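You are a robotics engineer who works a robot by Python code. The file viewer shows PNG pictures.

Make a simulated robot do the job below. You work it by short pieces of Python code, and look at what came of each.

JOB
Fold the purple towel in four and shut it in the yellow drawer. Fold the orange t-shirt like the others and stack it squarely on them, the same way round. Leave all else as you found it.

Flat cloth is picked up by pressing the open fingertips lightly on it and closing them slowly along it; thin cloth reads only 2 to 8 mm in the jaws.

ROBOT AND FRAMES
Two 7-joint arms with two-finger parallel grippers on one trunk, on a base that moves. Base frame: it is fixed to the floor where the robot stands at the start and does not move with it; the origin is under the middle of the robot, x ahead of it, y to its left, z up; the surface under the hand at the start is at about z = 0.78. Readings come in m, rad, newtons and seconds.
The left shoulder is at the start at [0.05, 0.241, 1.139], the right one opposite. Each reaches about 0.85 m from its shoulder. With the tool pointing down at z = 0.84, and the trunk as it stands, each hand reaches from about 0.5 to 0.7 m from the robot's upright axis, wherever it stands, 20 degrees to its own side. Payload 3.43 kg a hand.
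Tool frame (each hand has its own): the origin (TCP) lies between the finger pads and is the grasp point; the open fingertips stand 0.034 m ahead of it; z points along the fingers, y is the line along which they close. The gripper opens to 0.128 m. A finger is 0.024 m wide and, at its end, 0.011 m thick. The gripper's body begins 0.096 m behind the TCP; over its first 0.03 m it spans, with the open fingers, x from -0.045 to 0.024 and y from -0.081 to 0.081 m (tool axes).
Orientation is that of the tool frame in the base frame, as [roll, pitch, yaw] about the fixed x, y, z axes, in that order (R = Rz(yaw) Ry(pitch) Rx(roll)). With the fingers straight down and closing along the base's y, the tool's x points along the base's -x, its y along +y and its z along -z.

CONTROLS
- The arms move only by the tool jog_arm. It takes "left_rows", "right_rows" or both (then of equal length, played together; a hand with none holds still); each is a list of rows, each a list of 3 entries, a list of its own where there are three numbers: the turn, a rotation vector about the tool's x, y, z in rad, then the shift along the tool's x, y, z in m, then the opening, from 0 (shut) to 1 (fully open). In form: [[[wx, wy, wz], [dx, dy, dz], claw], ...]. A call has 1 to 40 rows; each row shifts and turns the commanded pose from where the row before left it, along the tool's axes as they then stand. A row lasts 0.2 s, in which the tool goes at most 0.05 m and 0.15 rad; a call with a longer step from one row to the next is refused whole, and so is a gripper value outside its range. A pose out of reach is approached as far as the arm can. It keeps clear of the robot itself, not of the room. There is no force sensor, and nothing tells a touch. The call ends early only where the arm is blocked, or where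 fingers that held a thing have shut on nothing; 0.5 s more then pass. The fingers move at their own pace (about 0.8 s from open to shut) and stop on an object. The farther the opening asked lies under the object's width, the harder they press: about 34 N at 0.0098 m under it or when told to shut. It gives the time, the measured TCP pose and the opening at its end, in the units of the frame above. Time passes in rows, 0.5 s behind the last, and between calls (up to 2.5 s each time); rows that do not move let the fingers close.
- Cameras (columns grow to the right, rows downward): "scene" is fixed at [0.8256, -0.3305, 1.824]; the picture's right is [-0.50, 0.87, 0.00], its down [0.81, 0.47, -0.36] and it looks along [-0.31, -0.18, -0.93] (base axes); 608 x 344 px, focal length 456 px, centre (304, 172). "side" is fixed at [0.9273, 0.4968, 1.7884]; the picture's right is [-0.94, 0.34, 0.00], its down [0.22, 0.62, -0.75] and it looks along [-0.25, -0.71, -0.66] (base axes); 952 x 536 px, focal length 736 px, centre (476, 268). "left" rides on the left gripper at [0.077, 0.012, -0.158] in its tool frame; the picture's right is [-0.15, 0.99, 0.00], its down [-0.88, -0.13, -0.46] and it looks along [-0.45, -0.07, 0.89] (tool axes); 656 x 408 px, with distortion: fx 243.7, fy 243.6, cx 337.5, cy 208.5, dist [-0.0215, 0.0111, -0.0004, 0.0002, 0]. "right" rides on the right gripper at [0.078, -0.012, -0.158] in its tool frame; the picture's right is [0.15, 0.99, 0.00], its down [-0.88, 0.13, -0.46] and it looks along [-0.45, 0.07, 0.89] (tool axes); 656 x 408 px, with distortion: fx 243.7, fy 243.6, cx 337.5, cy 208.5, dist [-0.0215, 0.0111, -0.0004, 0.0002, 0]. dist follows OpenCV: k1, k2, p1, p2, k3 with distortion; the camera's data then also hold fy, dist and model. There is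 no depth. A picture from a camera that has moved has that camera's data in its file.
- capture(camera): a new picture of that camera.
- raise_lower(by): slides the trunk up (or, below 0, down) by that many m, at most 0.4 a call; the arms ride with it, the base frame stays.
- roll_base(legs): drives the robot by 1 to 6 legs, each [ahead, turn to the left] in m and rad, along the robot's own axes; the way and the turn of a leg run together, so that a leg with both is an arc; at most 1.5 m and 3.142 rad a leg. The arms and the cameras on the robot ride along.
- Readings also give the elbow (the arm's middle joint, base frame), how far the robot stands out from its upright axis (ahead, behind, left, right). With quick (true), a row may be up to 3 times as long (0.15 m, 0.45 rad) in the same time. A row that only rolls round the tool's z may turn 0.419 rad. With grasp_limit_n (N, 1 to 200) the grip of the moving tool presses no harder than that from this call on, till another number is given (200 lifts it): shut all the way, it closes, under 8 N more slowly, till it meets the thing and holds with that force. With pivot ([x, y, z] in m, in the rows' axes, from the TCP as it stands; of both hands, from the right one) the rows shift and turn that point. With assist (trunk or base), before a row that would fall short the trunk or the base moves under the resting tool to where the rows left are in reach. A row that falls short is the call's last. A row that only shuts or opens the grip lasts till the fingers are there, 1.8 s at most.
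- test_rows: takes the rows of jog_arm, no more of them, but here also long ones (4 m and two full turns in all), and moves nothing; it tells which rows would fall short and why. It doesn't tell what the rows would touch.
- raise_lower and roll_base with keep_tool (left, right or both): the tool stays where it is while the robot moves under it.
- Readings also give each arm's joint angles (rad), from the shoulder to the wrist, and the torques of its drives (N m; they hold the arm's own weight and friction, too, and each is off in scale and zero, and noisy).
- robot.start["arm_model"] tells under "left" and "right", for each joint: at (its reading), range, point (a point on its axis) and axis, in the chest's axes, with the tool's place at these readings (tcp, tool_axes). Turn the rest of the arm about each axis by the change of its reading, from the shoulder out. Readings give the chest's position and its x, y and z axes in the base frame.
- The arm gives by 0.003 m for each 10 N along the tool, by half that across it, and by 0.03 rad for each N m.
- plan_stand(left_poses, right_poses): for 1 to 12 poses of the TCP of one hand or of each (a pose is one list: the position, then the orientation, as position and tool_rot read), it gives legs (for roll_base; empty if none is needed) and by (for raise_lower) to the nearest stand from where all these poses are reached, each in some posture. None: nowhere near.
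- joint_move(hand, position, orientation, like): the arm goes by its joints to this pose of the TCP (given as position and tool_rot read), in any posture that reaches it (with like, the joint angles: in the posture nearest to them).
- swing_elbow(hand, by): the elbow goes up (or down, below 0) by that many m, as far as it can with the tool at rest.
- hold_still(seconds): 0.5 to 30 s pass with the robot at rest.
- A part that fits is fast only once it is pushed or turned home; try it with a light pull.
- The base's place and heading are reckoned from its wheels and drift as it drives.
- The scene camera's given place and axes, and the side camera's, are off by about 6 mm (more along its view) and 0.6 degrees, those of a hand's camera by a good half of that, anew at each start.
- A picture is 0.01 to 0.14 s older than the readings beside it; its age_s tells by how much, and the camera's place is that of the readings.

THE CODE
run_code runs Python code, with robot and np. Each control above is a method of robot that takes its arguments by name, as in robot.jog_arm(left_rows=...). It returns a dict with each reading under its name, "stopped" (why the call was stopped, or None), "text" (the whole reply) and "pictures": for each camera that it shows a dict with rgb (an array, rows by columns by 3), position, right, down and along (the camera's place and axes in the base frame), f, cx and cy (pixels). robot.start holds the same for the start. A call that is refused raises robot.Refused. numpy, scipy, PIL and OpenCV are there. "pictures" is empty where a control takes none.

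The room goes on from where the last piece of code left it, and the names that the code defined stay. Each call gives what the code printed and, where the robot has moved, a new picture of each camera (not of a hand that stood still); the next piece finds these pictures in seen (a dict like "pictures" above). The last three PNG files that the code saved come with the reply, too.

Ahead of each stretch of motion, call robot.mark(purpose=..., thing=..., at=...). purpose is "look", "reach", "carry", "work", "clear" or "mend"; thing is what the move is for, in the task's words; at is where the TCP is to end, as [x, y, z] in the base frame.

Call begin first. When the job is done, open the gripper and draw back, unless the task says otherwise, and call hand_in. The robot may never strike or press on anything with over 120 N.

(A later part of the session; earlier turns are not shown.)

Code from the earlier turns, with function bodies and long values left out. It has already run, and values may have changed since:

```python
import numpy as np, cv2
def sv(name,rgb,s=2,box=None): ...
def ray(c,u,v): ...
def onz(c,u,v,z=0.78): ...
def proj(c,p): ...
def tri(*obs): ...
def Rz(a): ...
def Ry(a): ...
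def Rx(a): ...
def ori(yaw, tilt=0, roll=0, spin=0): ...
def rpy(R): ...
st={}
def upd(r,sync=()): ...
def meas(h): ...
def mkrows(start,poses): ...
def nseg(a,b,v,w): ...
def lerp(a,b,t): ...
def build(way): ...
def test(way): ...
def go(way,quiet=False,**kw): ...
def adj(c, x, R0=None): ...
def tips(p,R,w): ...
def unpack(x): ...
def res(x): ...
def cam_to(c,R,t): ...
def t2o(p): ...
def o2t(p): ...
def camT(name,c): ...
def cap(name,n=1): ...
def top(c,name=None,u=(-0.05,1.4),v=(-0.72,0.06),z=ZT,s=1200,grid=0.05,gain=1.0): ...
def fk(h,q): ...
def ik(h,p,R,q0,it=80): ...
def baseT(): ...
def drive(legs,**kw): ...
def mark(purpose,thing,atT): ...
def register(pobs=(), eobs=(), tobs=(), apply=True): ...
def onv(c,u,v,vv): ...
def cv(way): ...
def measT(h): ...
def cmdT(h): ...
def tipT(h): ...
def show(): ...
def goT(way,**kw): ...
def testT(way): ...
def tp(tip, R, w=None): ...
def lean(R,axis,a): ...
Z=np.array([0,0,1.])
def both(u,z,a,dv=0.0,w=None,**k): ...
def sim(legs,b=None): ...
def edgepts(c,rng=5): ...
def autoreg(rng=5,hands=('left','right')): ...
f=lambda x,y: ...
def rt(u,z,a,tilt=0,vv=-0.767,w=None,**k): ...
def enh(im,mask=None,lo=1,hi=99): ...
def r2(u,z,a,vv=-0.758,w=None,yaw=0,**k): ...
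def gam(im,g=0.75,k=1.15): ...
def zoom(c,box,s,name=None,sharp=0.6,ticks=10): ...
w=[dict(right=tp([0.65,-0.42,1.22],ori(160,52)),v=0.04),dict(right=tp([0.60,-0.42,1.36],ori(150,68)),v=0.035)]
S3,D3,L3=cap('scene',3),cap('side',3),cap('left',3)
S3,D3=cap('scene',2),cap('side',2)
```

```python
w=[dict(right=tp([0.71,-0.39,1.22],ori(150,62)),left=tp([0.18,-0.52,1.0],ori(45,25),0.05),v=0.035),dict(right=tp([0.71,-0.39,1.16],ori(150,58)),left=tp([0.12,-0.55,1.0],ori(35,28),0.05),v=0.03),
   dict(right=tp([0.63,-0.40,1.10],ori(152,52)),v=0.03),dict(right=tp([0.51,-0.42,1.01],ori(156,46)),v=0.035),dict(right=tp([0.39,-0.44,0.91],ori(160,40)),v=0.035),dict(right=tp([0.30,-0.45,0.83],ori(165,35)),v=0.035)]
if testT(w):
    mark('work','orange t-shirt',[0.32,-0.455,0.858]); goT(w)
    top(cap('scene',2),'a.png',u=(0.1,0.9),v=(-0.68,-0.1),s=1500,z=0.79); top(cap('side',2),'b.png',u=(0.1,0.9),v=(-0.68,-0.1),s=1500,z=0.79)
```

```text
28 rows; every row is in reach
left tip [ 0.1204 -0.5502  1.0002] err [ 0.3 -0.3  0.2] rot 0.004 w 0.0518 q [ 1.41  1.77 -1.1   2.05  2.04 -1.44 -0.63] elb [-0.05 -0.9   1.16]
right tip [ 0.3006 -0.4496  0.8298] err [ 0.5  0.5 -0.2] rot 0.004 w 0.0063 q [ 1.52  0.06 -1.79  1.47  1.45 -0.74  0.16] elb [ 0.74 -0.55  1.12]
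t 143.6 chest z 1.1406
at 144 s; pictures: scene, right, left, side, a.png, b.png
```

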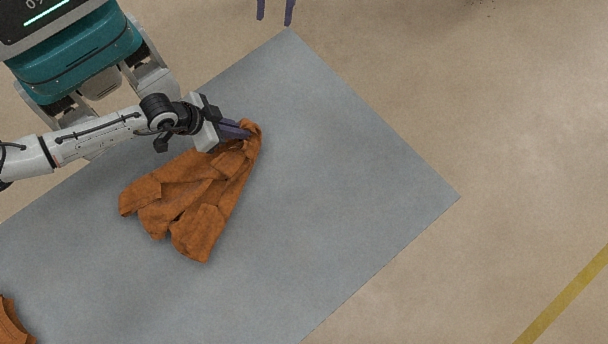

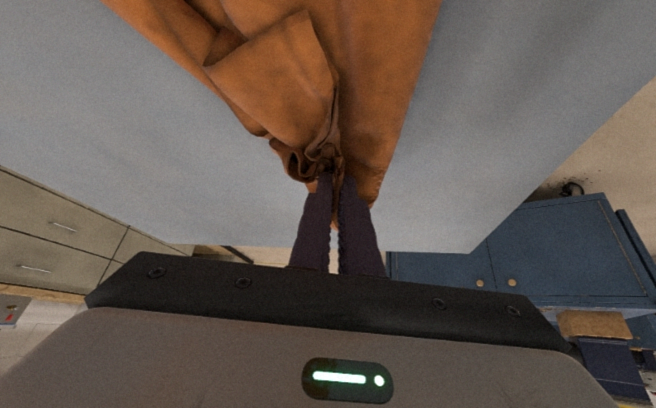

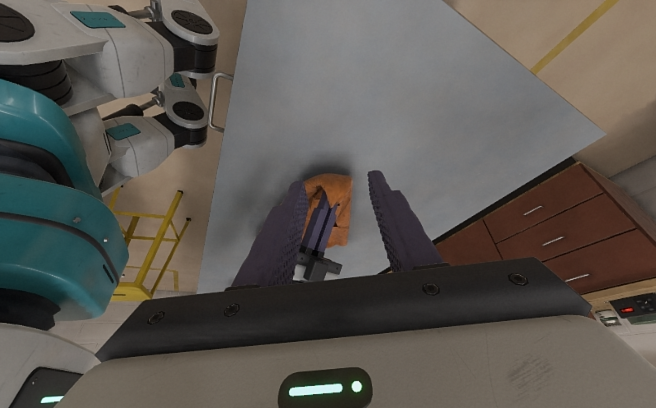

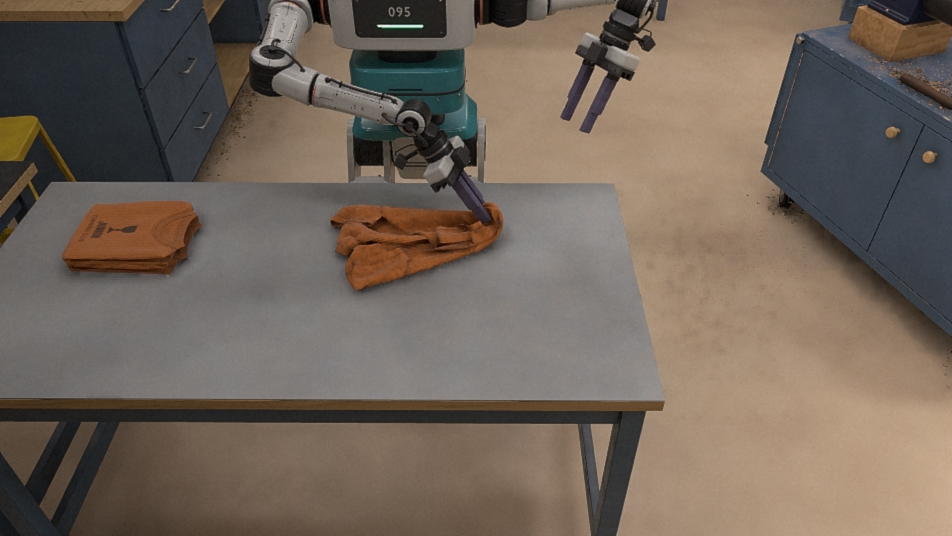

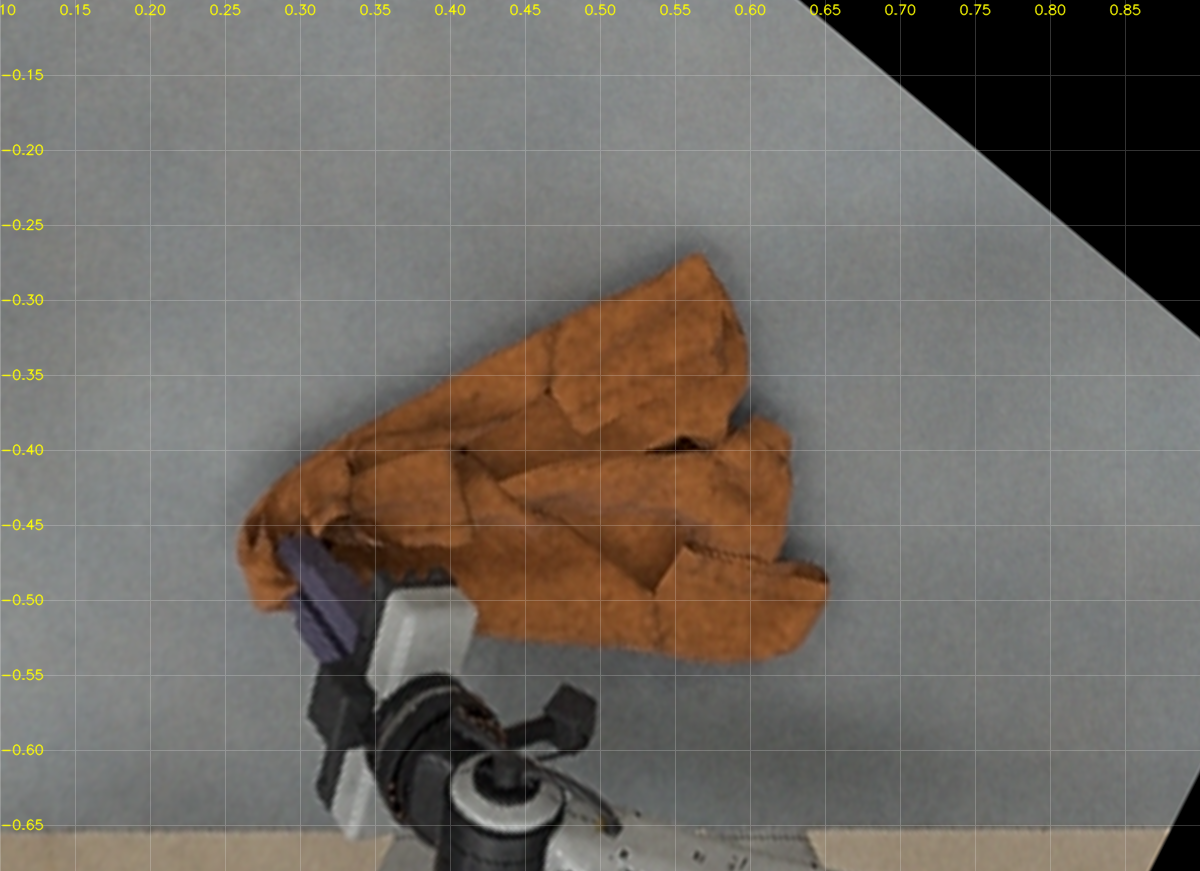

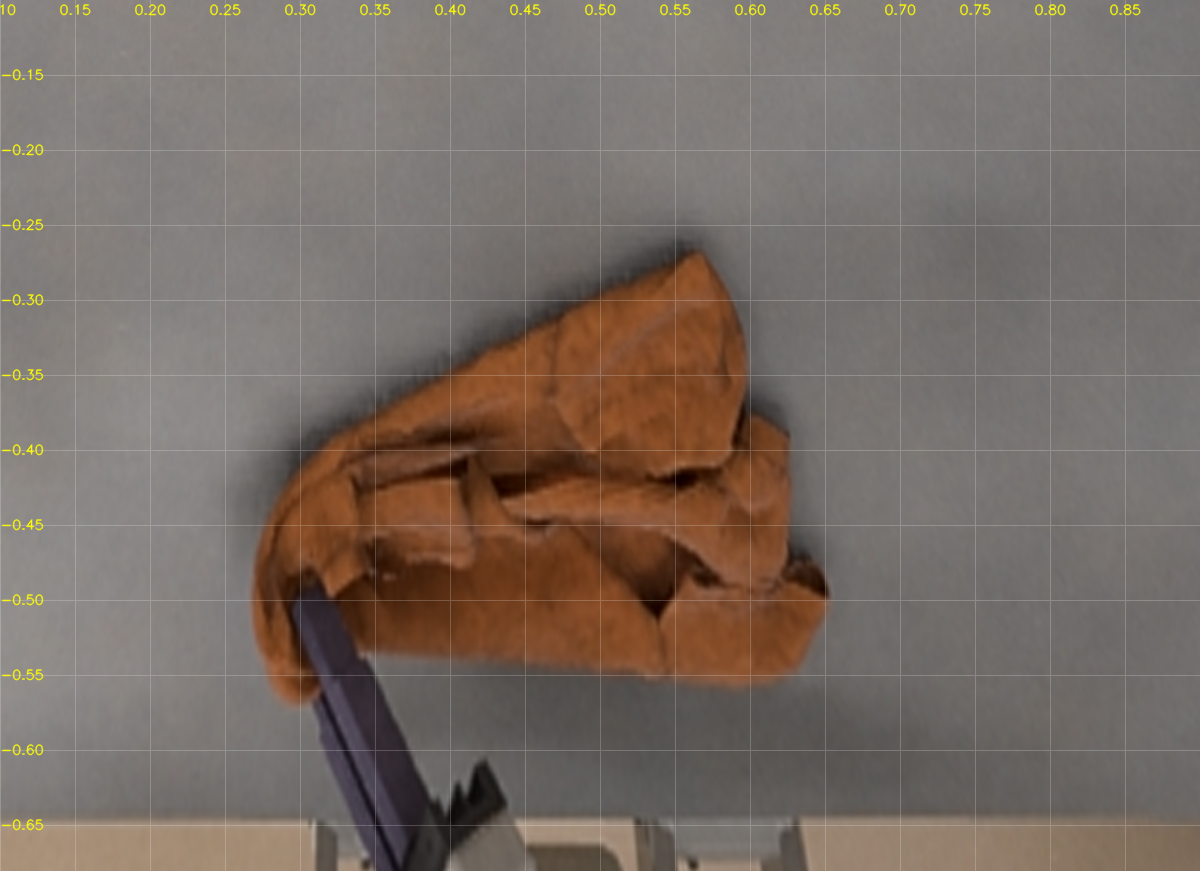

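```python
wa=[dict(right=tp([0.295,-0.45,0.826],ori(165,35),0.04),n=3),dict(right=tp([0.335,-0.46,0.885],ori(165,35),0.05),v=0.03)]
wb=[dict(right=tp([0.50,-0.40,0.93],ori(135,18),0.05)),dict(right=tp([0.60,-0.36,0.90],ori(100,5),0.05))]
if testT(wa+wb):
    mark('clear','orange t-shirt',[0.354,-0.465,0.913]); goT(wa,quiet=True)
    mark('reach','orange t-shirt',[0.60,-0.363,0.934]); goT(wb)
    H3=cap('right',4); zoom(H3,(200,0,560,260),4,'a.png',ticks=20); top(H3,'b.png',u=(0.2,0.75),v=(-0.62,-0.2),s=2200,z=0.80,gain=1.3)
    D3=cap('side',4); zoom(D3,(320,190,520,300),7,'c.png')
```

```text
16 rows; every row is in reach
left tip [ 0.1202 -0.5501  1.0001] err [ 0.2 -0.2  0.1] rot 0.004 w 0.0518 q [ 1.37  1.78 -1.07  2.05  2.05 -1.43 -0.64] elb [-0.05 -0.91  1.16]
right tip [ 0.6005 -0.359   0.9002] err [0.5 1.1 0.2] rot 0.002 w 0.0503 q [ 1.82  0.37 -1.87  1.36  1.79 -1.36  0.77] elb [ 0.83 -0.57  1.21]
t 147.9 chest z 1.1405
at 148 s; pictures: scene, right, side, a.png, b.png, c.png
```

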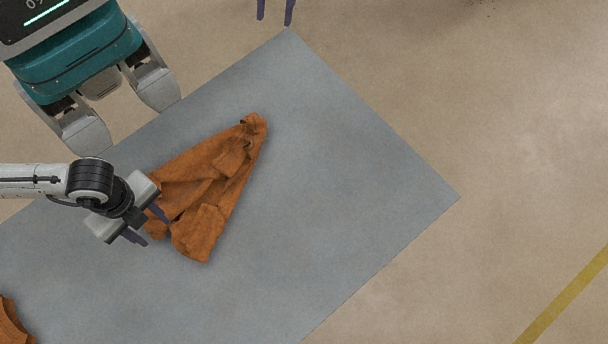

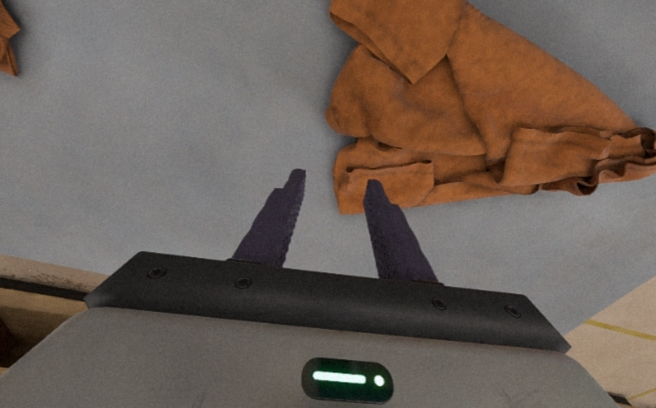

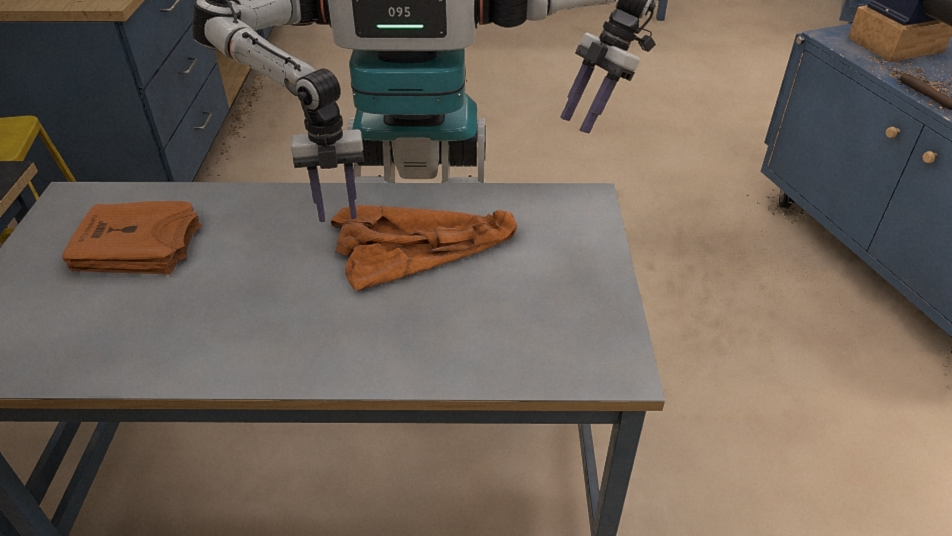

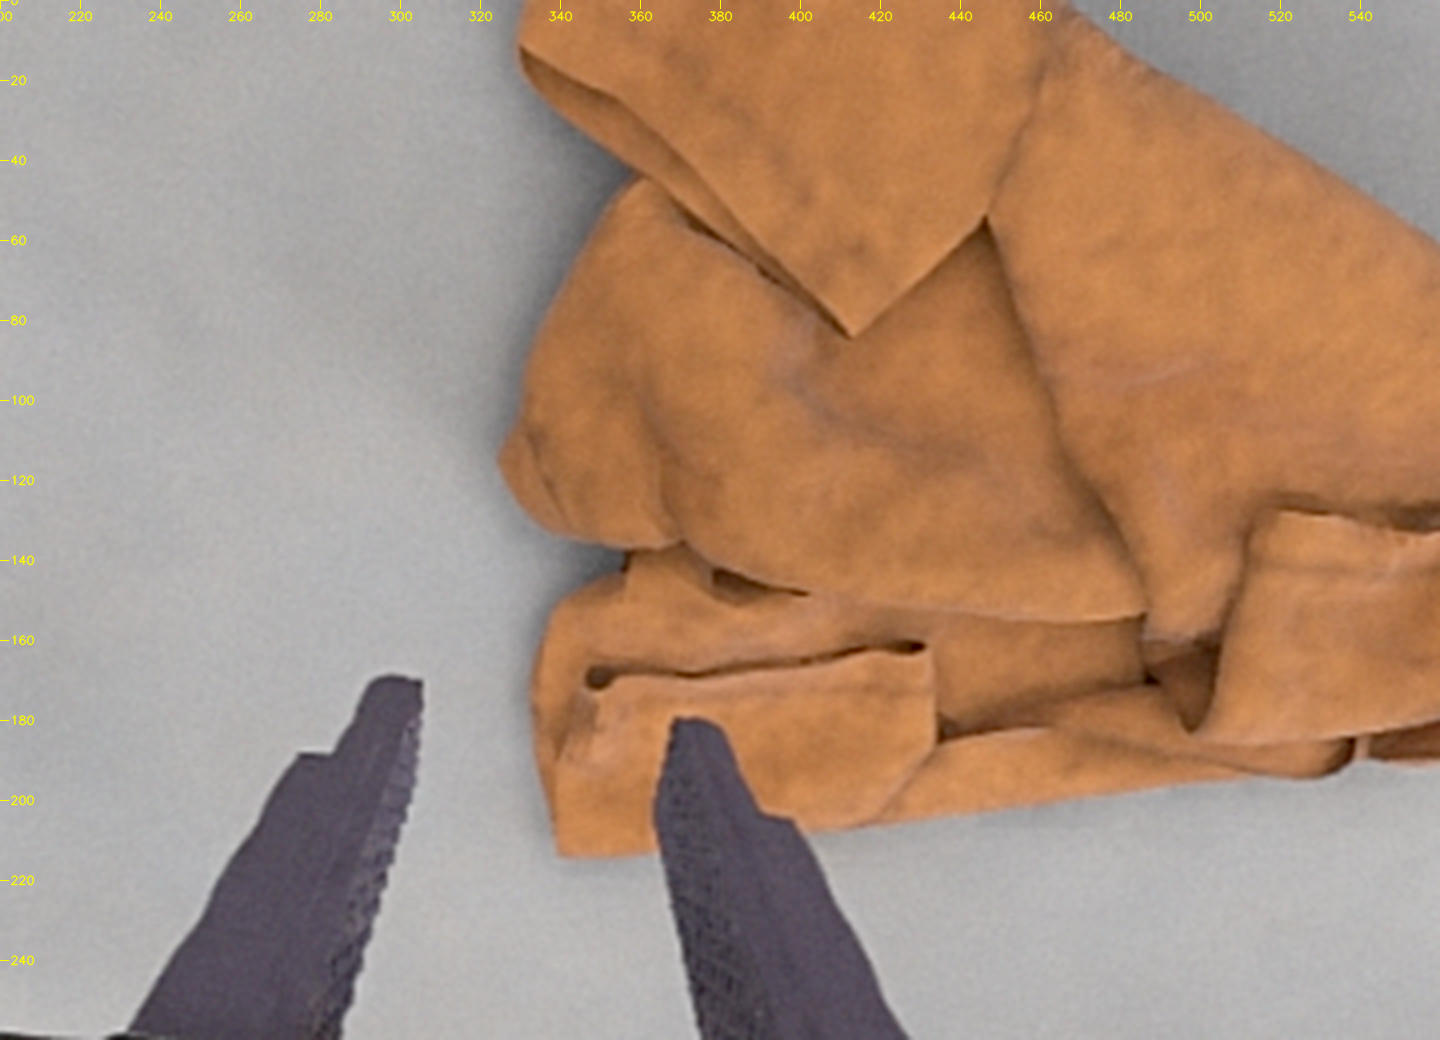

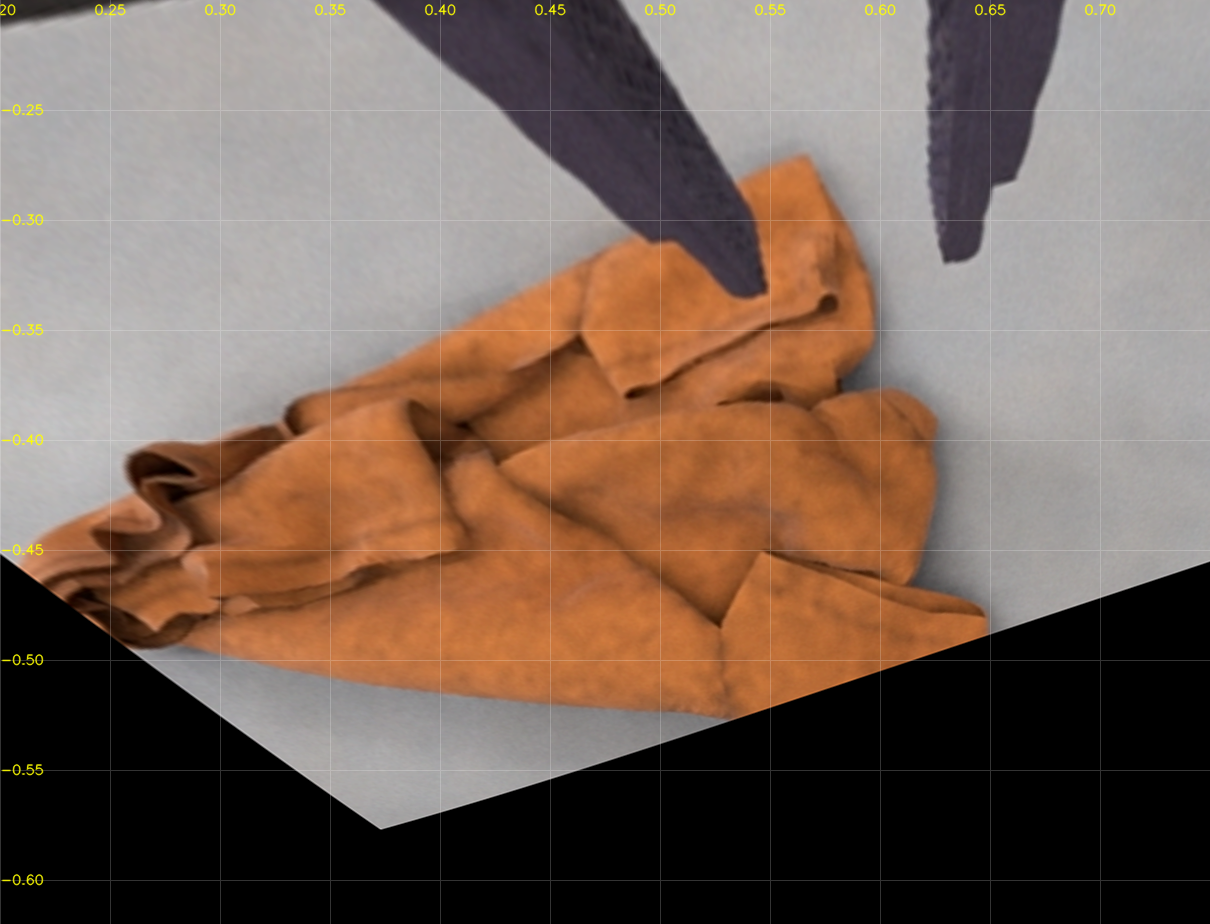

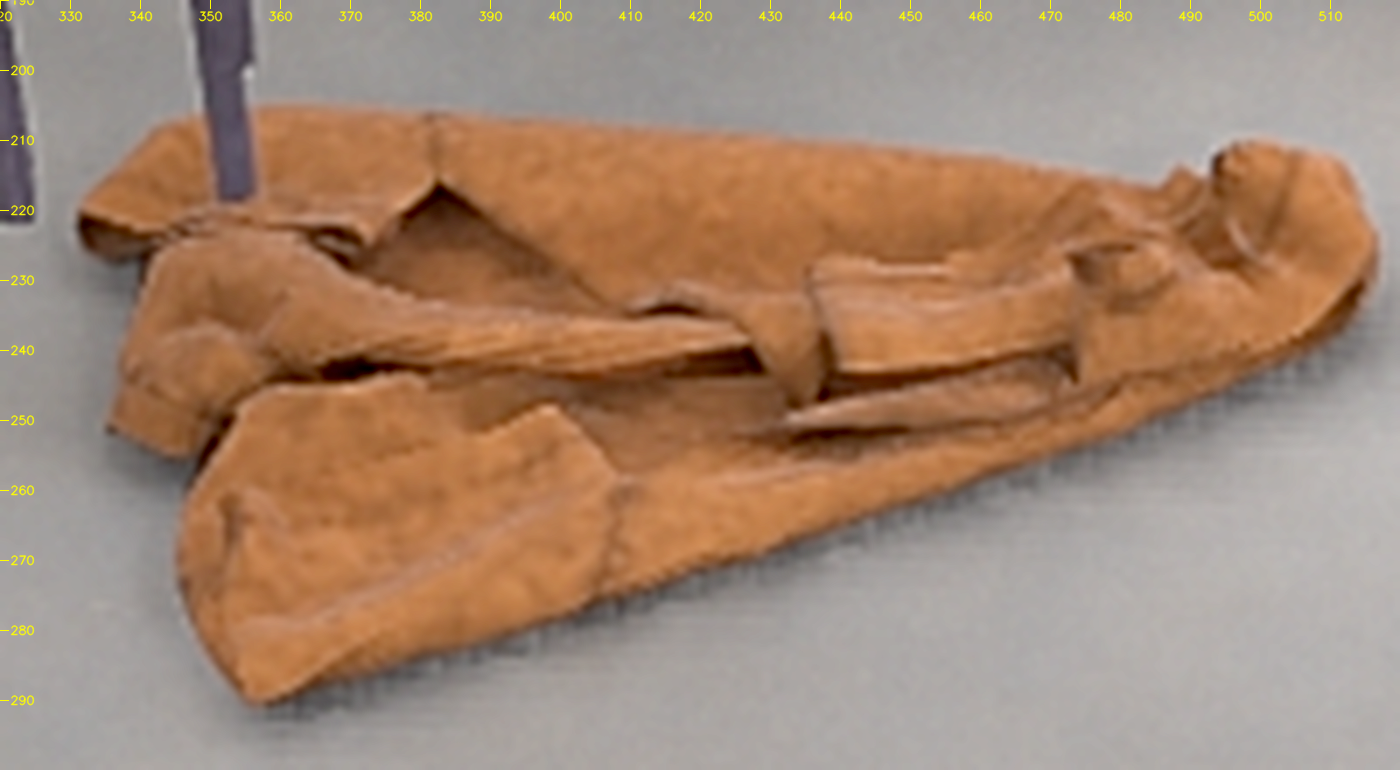

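```python
S3=cap('scene',3)
print('A top',tri((H3,349,169),(D3,353,261)),'A low',tri((H3,432,162),(D3,398,248)),'A fold',tri((H3,339,214),(D3,357,289)))
print('A edge mid',tri((H3,385,170),(D3,376,254)))
print('B top',tri((H3,330,12),(D3,331,221)),'B low',tri((H3,413,84),(D3,373,223)),'B pit',tri((H3,447,54),(D3,382.5,216)))
print('collar',tri((H3,325,115),(D3,335.5,251)),'A pit',tri((H3,436,184),(D3,409,259)))
zoom(S3,(165,185,235,270),12,'a.png')
```

```text
A top (array([ 0.5793, -0.3402,  0.8054]), [0.0008343214017351818, 0.0008343214017349574]) A low (array([ 0.4892, -0.3813,  0.8079]), [0.0021266221195908558, 0.002126622119590757]) A fold (array([ 0.5651, -0.2668,  0.7942]), [0.0014541719736250228, 0.0014541719736252874])
A edge mid (array([ 0.5357, -0.3556,  0.8105]), [0.0017073885710013872, 0.001707388571001319])
B top (array([ 0.6473, -0.4798,  0.8019]), [3.131954654224173e-05, 3.1319546542040035e-05]) B low (array([ 0.5508, -0.4507,  0.8186]), [0.0007519291507888842, 0.000751929150788639]) B pit (array([ 0.5325, -0.4833,  0.814 ]), [0.0009191566368668035, 0.0009191566368667516])
collar (array([ 0.6251, -0.3892,  0.7912]), [1.9840554417979475e-05, 1.9840554418018452e-05]) A pit (array([ 0.4649, -0.3546,  0.8004]), [0.0019193146965776106, 0.0019193146965776958])
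at 148 s; pictures: a.png
```

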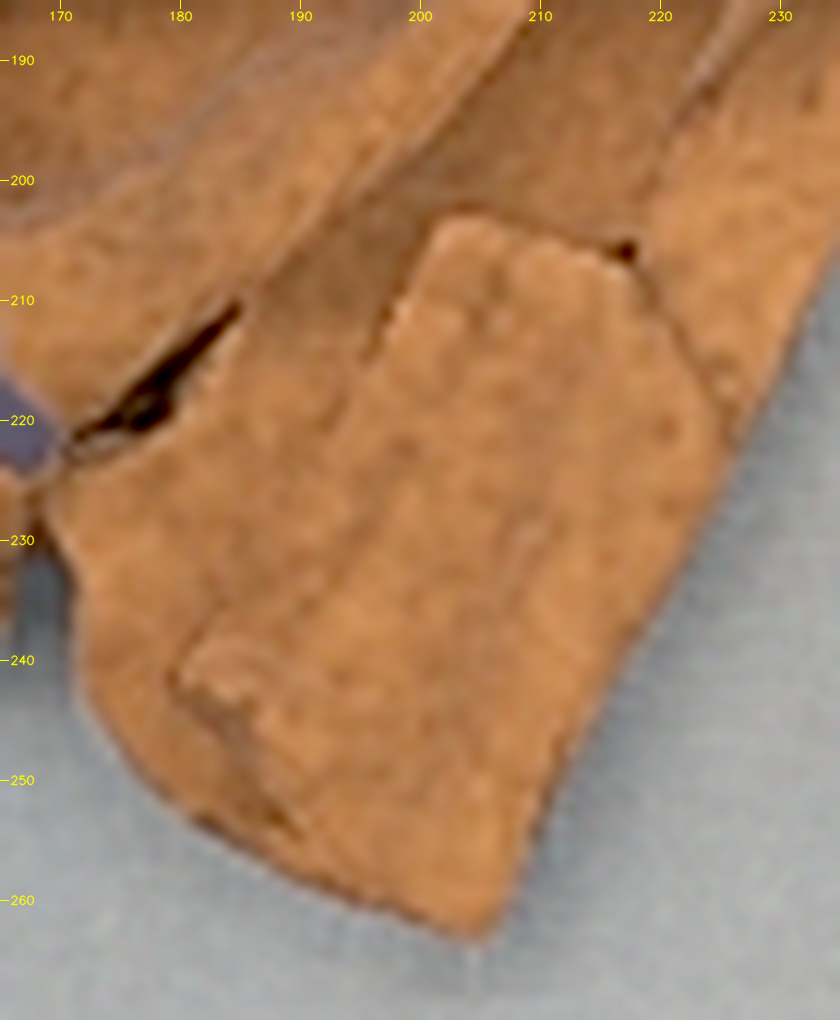

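```python
gA=np.array([0.568,-0.326,0]); RA=ori(100,15)
gB=np.array([0.630,-0.497,0]); RB=ori(72,10,-12)
wa=[dict(right=tp(gA+Z*0.83+[0,-0.008,0],RA,0.044),v=0.04),dict(right=tp(gA+Z*0.794,RA),v=0.02),dict(right=(None,None,0),n=3)]
wb=[dict(right=tp(gA+Z*0.83+[0,0.01,0],RA),v=0.02),dict(right=tp([0.60,-0.25,0.86],ori(115,28)),left=tp([0.3,-0.53,0.95],ori(50,20),0.044),v=0.045),dict(right=tp([0.645,-0.21,0.85],ori(130,36)),left=tp([0.45,-0.51,0.90],ori(60,15,-6)),v=0.04)]
wc=[dict(left=tp(gB+Z*0.84,RB)),dict(left=tp(gB+Z*0.793,RB))]
print(RB[:,2],RB[:,1])
if testT(wa+wb+wc):
    mark('reach','orange t-shirt',gA+Z*0.827); goT(wa)
```

```text
[ 0.2484  0.1019 -0.9633] [-0.9303  0.3023 -0.2079]
26 rows; every row is in reach
left tip [ 0.1202 -0.5501  1.0001] err [ 0.2 -0.3  0.1] rot 0.004 w 0.0518 q [ 1.37  1.78 -1.07  2.05  2.05 -1.43 -0.64] elb [-0.05 -0.91  1.16]
right tip [ 0.5679 -0.3254  0.7939] err [-0.1  0.7 -0. ] rot 0.003 w 0.0026 q [ 1.65  0.29 -1.97  1.35  1.51 -1.05  0.93] elb [ 0.81 -0.56  1.16]
t 156.0 chest z 1.1405
at 156 s; pictures: scene, right, side
```

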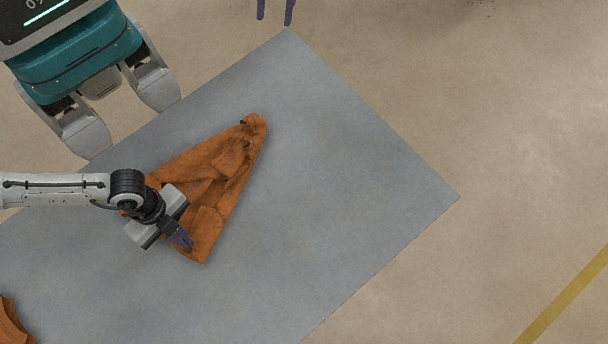

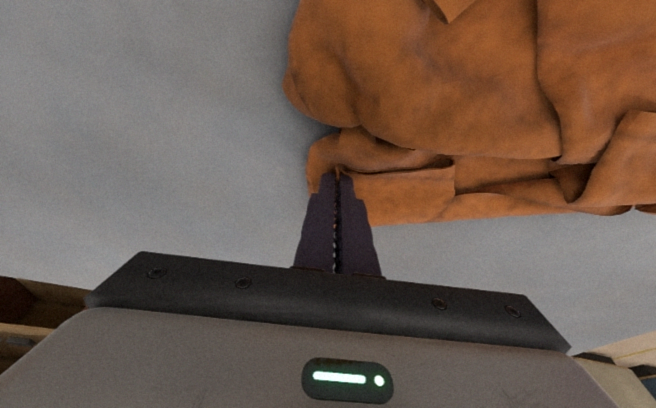

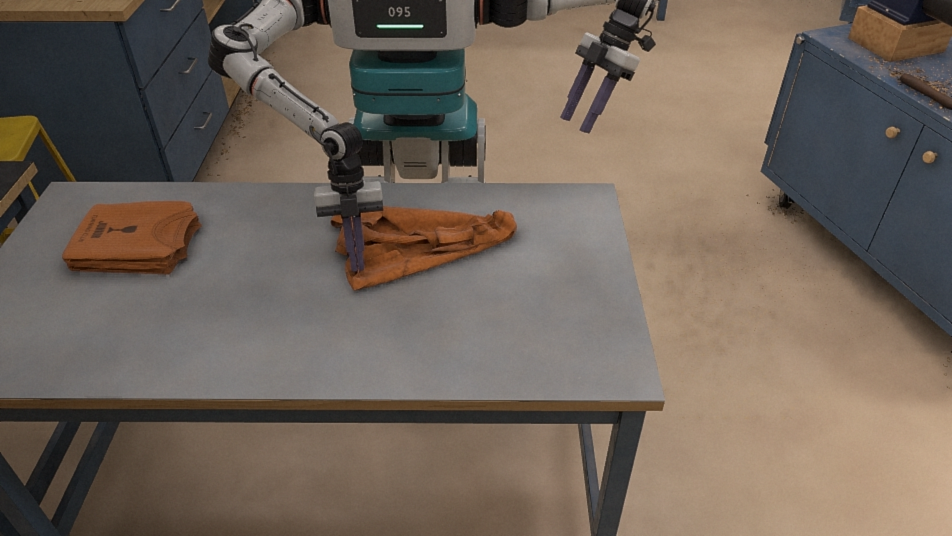

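```python
RB=ori(68,5)
wb=[dict(right=tp(gA+Z*0.83+[0,0.01,0],RA),v=0.02),dict(right=tp([0.60,-0.25,0.86],ori(115,28)),left=tp([0.3,-0.53,0.95],ori(50,20),0.044),v=0.045),dict(right=tp([0.645,-0.21,0.85],ori(130,36)),left=tp([0.45,-0.51,0.90],ori(60,12)),v=0.04)]
wc=[dict(left=tp(gB+Z*0.85,RB))]
if testT(wb+wc+[dict(left=tp(gB+Z*0.793,RB))]):
    mark('work','orange t-shirt',[0.658,-0.225,0.877]); goT(wb,quiet=True)
    mark('reach','orange t-shirt',gB+Z*0.884); goT(wc)
    H4=cap('left',3); top(H4,'a.png',u=(0.4,0.75),v=(-0.62,-0.3),s=3000,z=0.80,gain=1.3,grid=0.025); top(cap('side',2),'b.png',u=(0.15,0.8),v=(-0.62,-0.15),s=1800,z=0.795,gain=1.3)
```

```text
19 rows; every row is in reach
left tip [ 0.6299 -0.4979  0.85  ] err [ 0.1 -0.9  0. ] rot 0.007 w 0.0448 q [ 1.41 -0.17 -1.46  1.34  1.31 -1.63  1.1 ] elb [ 0.33 -0.56  1.09]
right tip [ 0.6453 -0.2089  0.8506] err [0.2 1.1 0.6] rot 0.002 w 0.0022 q [ 1.52  0.56 -1.73  1.13  1.73 -0.76 -0.2 ] elb [ 0.89 -0.59  1.12]
t 160.6 chest z 1.1401
at 161 s; pictures: scene, right, left, side, a.png, b.png
```

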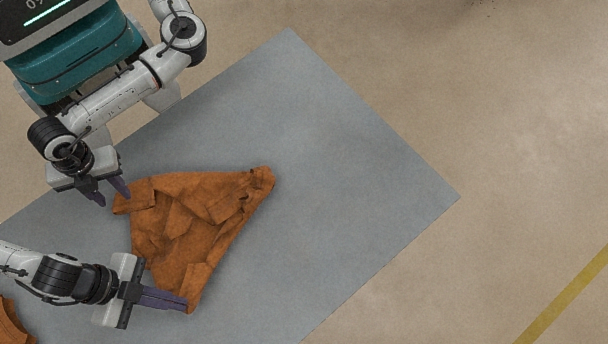

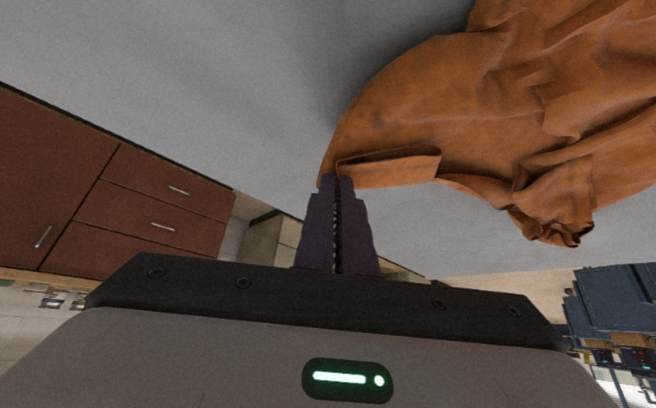

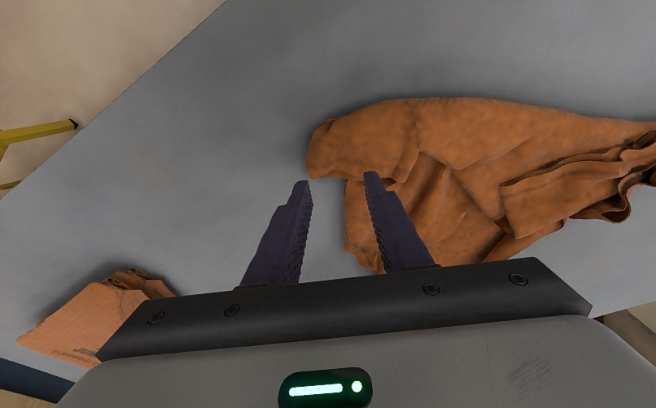

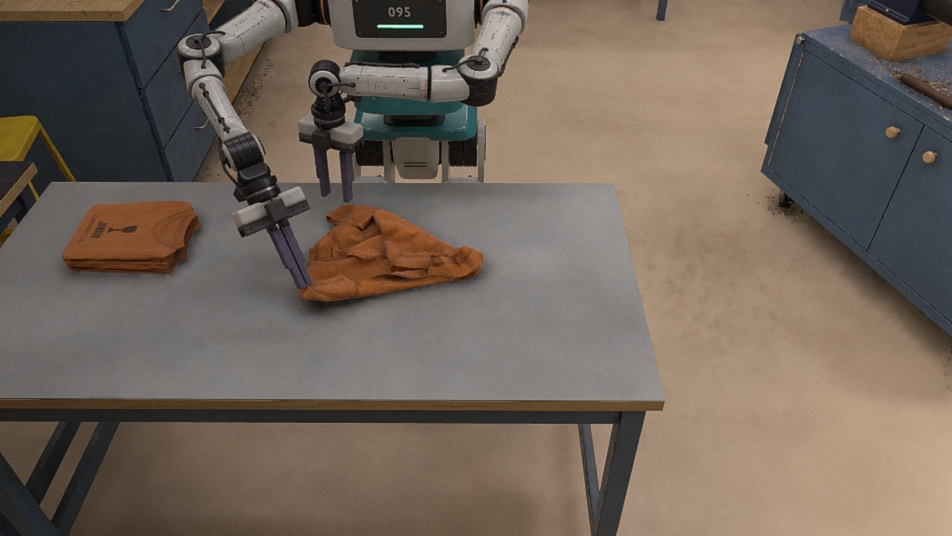

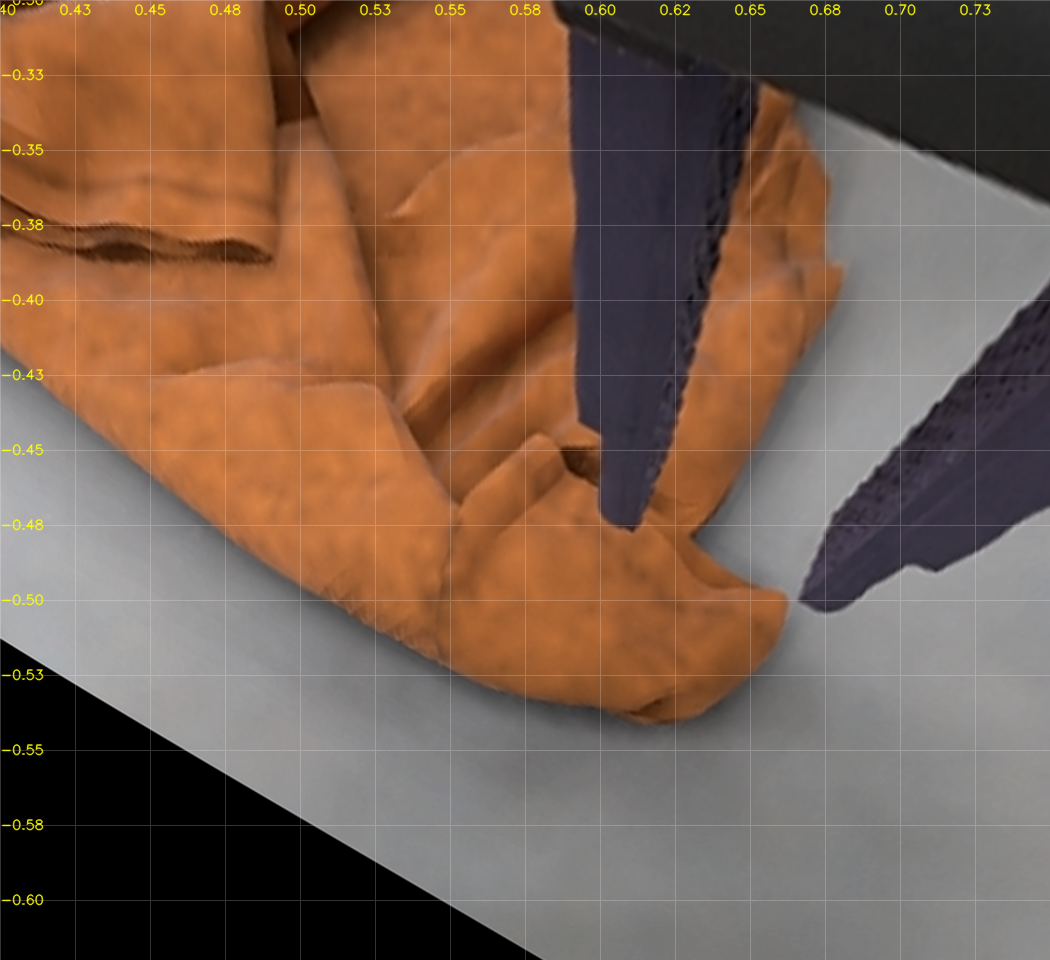

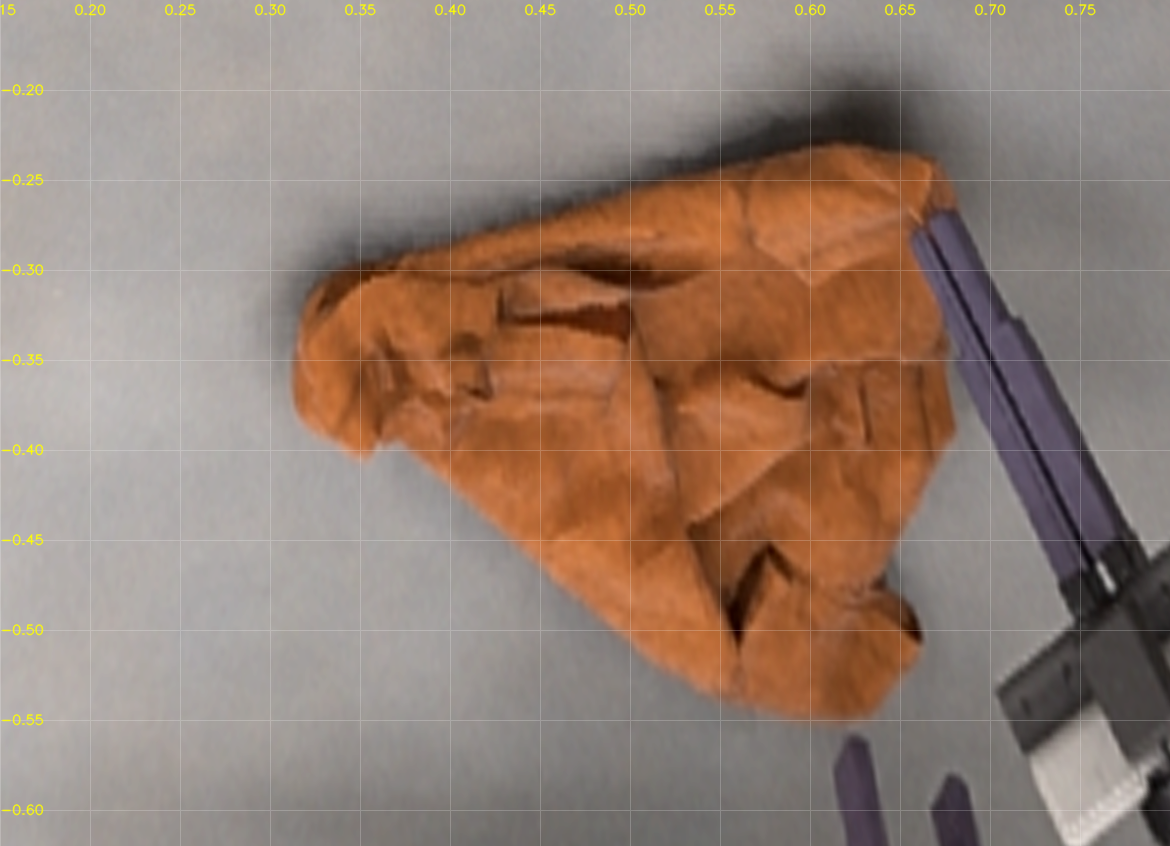

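```python
gB=np.array([0.643,-0.503,0]); RB=ori(56,5)
w=[dict(left=tp(gB+Z*0.82,RB,0.044),v=0.03),dict(left=tp(gB+Z*0.790,RB),v=0.02),dict(left=(None,None,0),n=3)]
if testT(w):
    mark('reach','orange t-shirt',gB+Z*0.824); goT(w)
```

```text
7 rows; every row is in reach
left tip [ 0.6431 -0.5031  0.7902] err [ 0.2 -0.1  0.2] rot 0.004 w 0.0026 q [ 1.32 -0.19 -1.55  1.28  1.24 -1.52  0.88] elb [ 0.33 -0.57  1.06]
right tip [ 0.6456 -0.2089  0.8503] err [0.6 1.1 0.3] rot 0.001 w 0.0022 q [ 1.52  0.56 -1.73  1.13  1.73 -0.76 -0.2 ] elb [ 0.89 -0.59  1.12]
t 168.4 chest z 1.1401
at 168 s; pictures: scene, left, side
```

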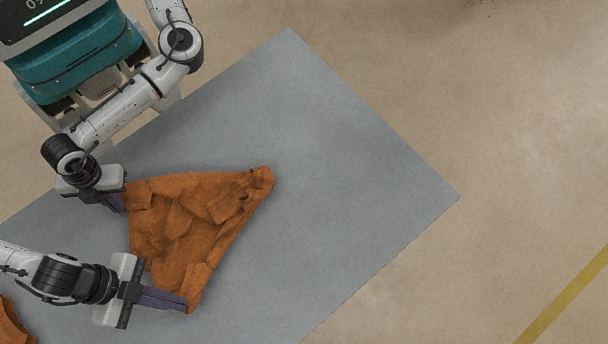

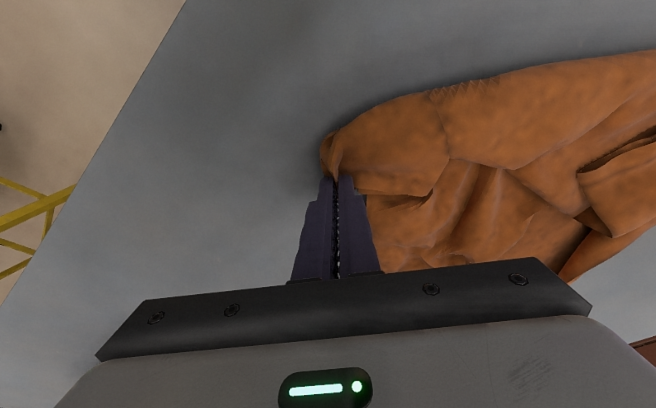

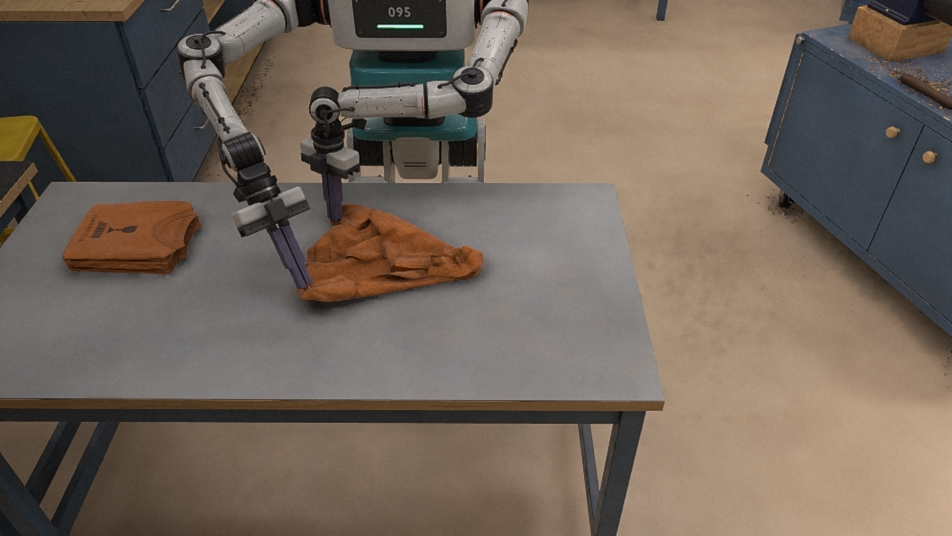

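```python
w=[dict(left=tp([0.62,-0.52,0.85],ori(62,0)),right=tp([0.66,-0.22,0.89],ori(133,36)),v=0.03),
   dict(left=tp([0.47,-0.52,1.02],ori(100,0,-15)),right=tp([0.70,-0.29,1.04],ori(150,38)),v=0.04),
   dict(left=tp([0.36,-0.46,1.17],ori(135,-15,-25)),right=tp([0.69,-0.38,1.18],ori(165,42)),v=0.04),
   dict(left=tp([0.325,-0.42,1.27],lean(lean(ori(165),[0,-1,0],35),[1,0,0],25)),right=tp([0.675,-0.42,1.27],lean(lean(ori(180),[0,1,0],35),[1,0,0],25)),v=0.04)]
for s in w: print(s['left'][1][:,2],s['right'][1][:,2])
ok=testT(w)
```

```text
[ 0.  0. -1.] [-0.4009  0.4299 -0.809 ]
[ 0.2549  0.0449 -0.9659] [-0.5332  0.3078 -0.788 ]
[ 0.4717  0.1056 -0.8754] [-0.6463  0.1732 -0.7431]
[ 0.5736  0.3462 -0.7424] [-0.5736  0.3462 -0.7424]
18 rows; every row is in reach
at 168 s; pictures: scene, side
```

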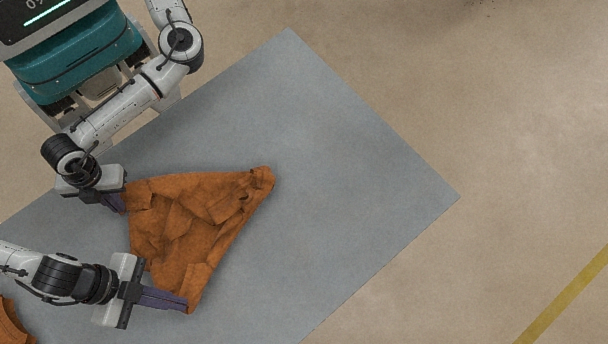

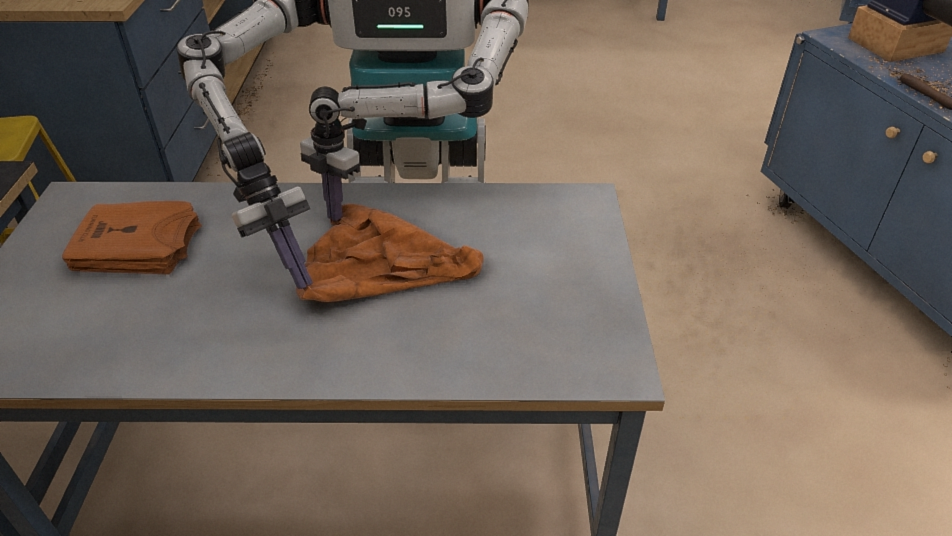

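```python
mark('work','orange t-shirt',[0.695,-0.43,1.295]); goT(w)
zoom(cap('side'),(250,0,520,240),5,'a.png',ticks=20);
```

```text
left tip [ 0.3252 -0.4196  1.2704] err [0.2 0.3 0.4] rot 0.005 w 0.0022 q [ 1.91  0.78 -0.9   1.43  1.9  -1.76  2.09] elb [ 0.05 -0.65  1.23]
right tip [ 0.675  -0.4193  1.2702] err [-0.   0.7  0.3] rot 0.001 w 0.0022 q [ 2.16  0.87 -1.31  1.41  2.12 -1.6  -0.9 ] elb [ 0.96 -0.69  1.26]
t 172.5 chest z 1.14
at 173 s; pictures: scene, right, left, side, a.png
```

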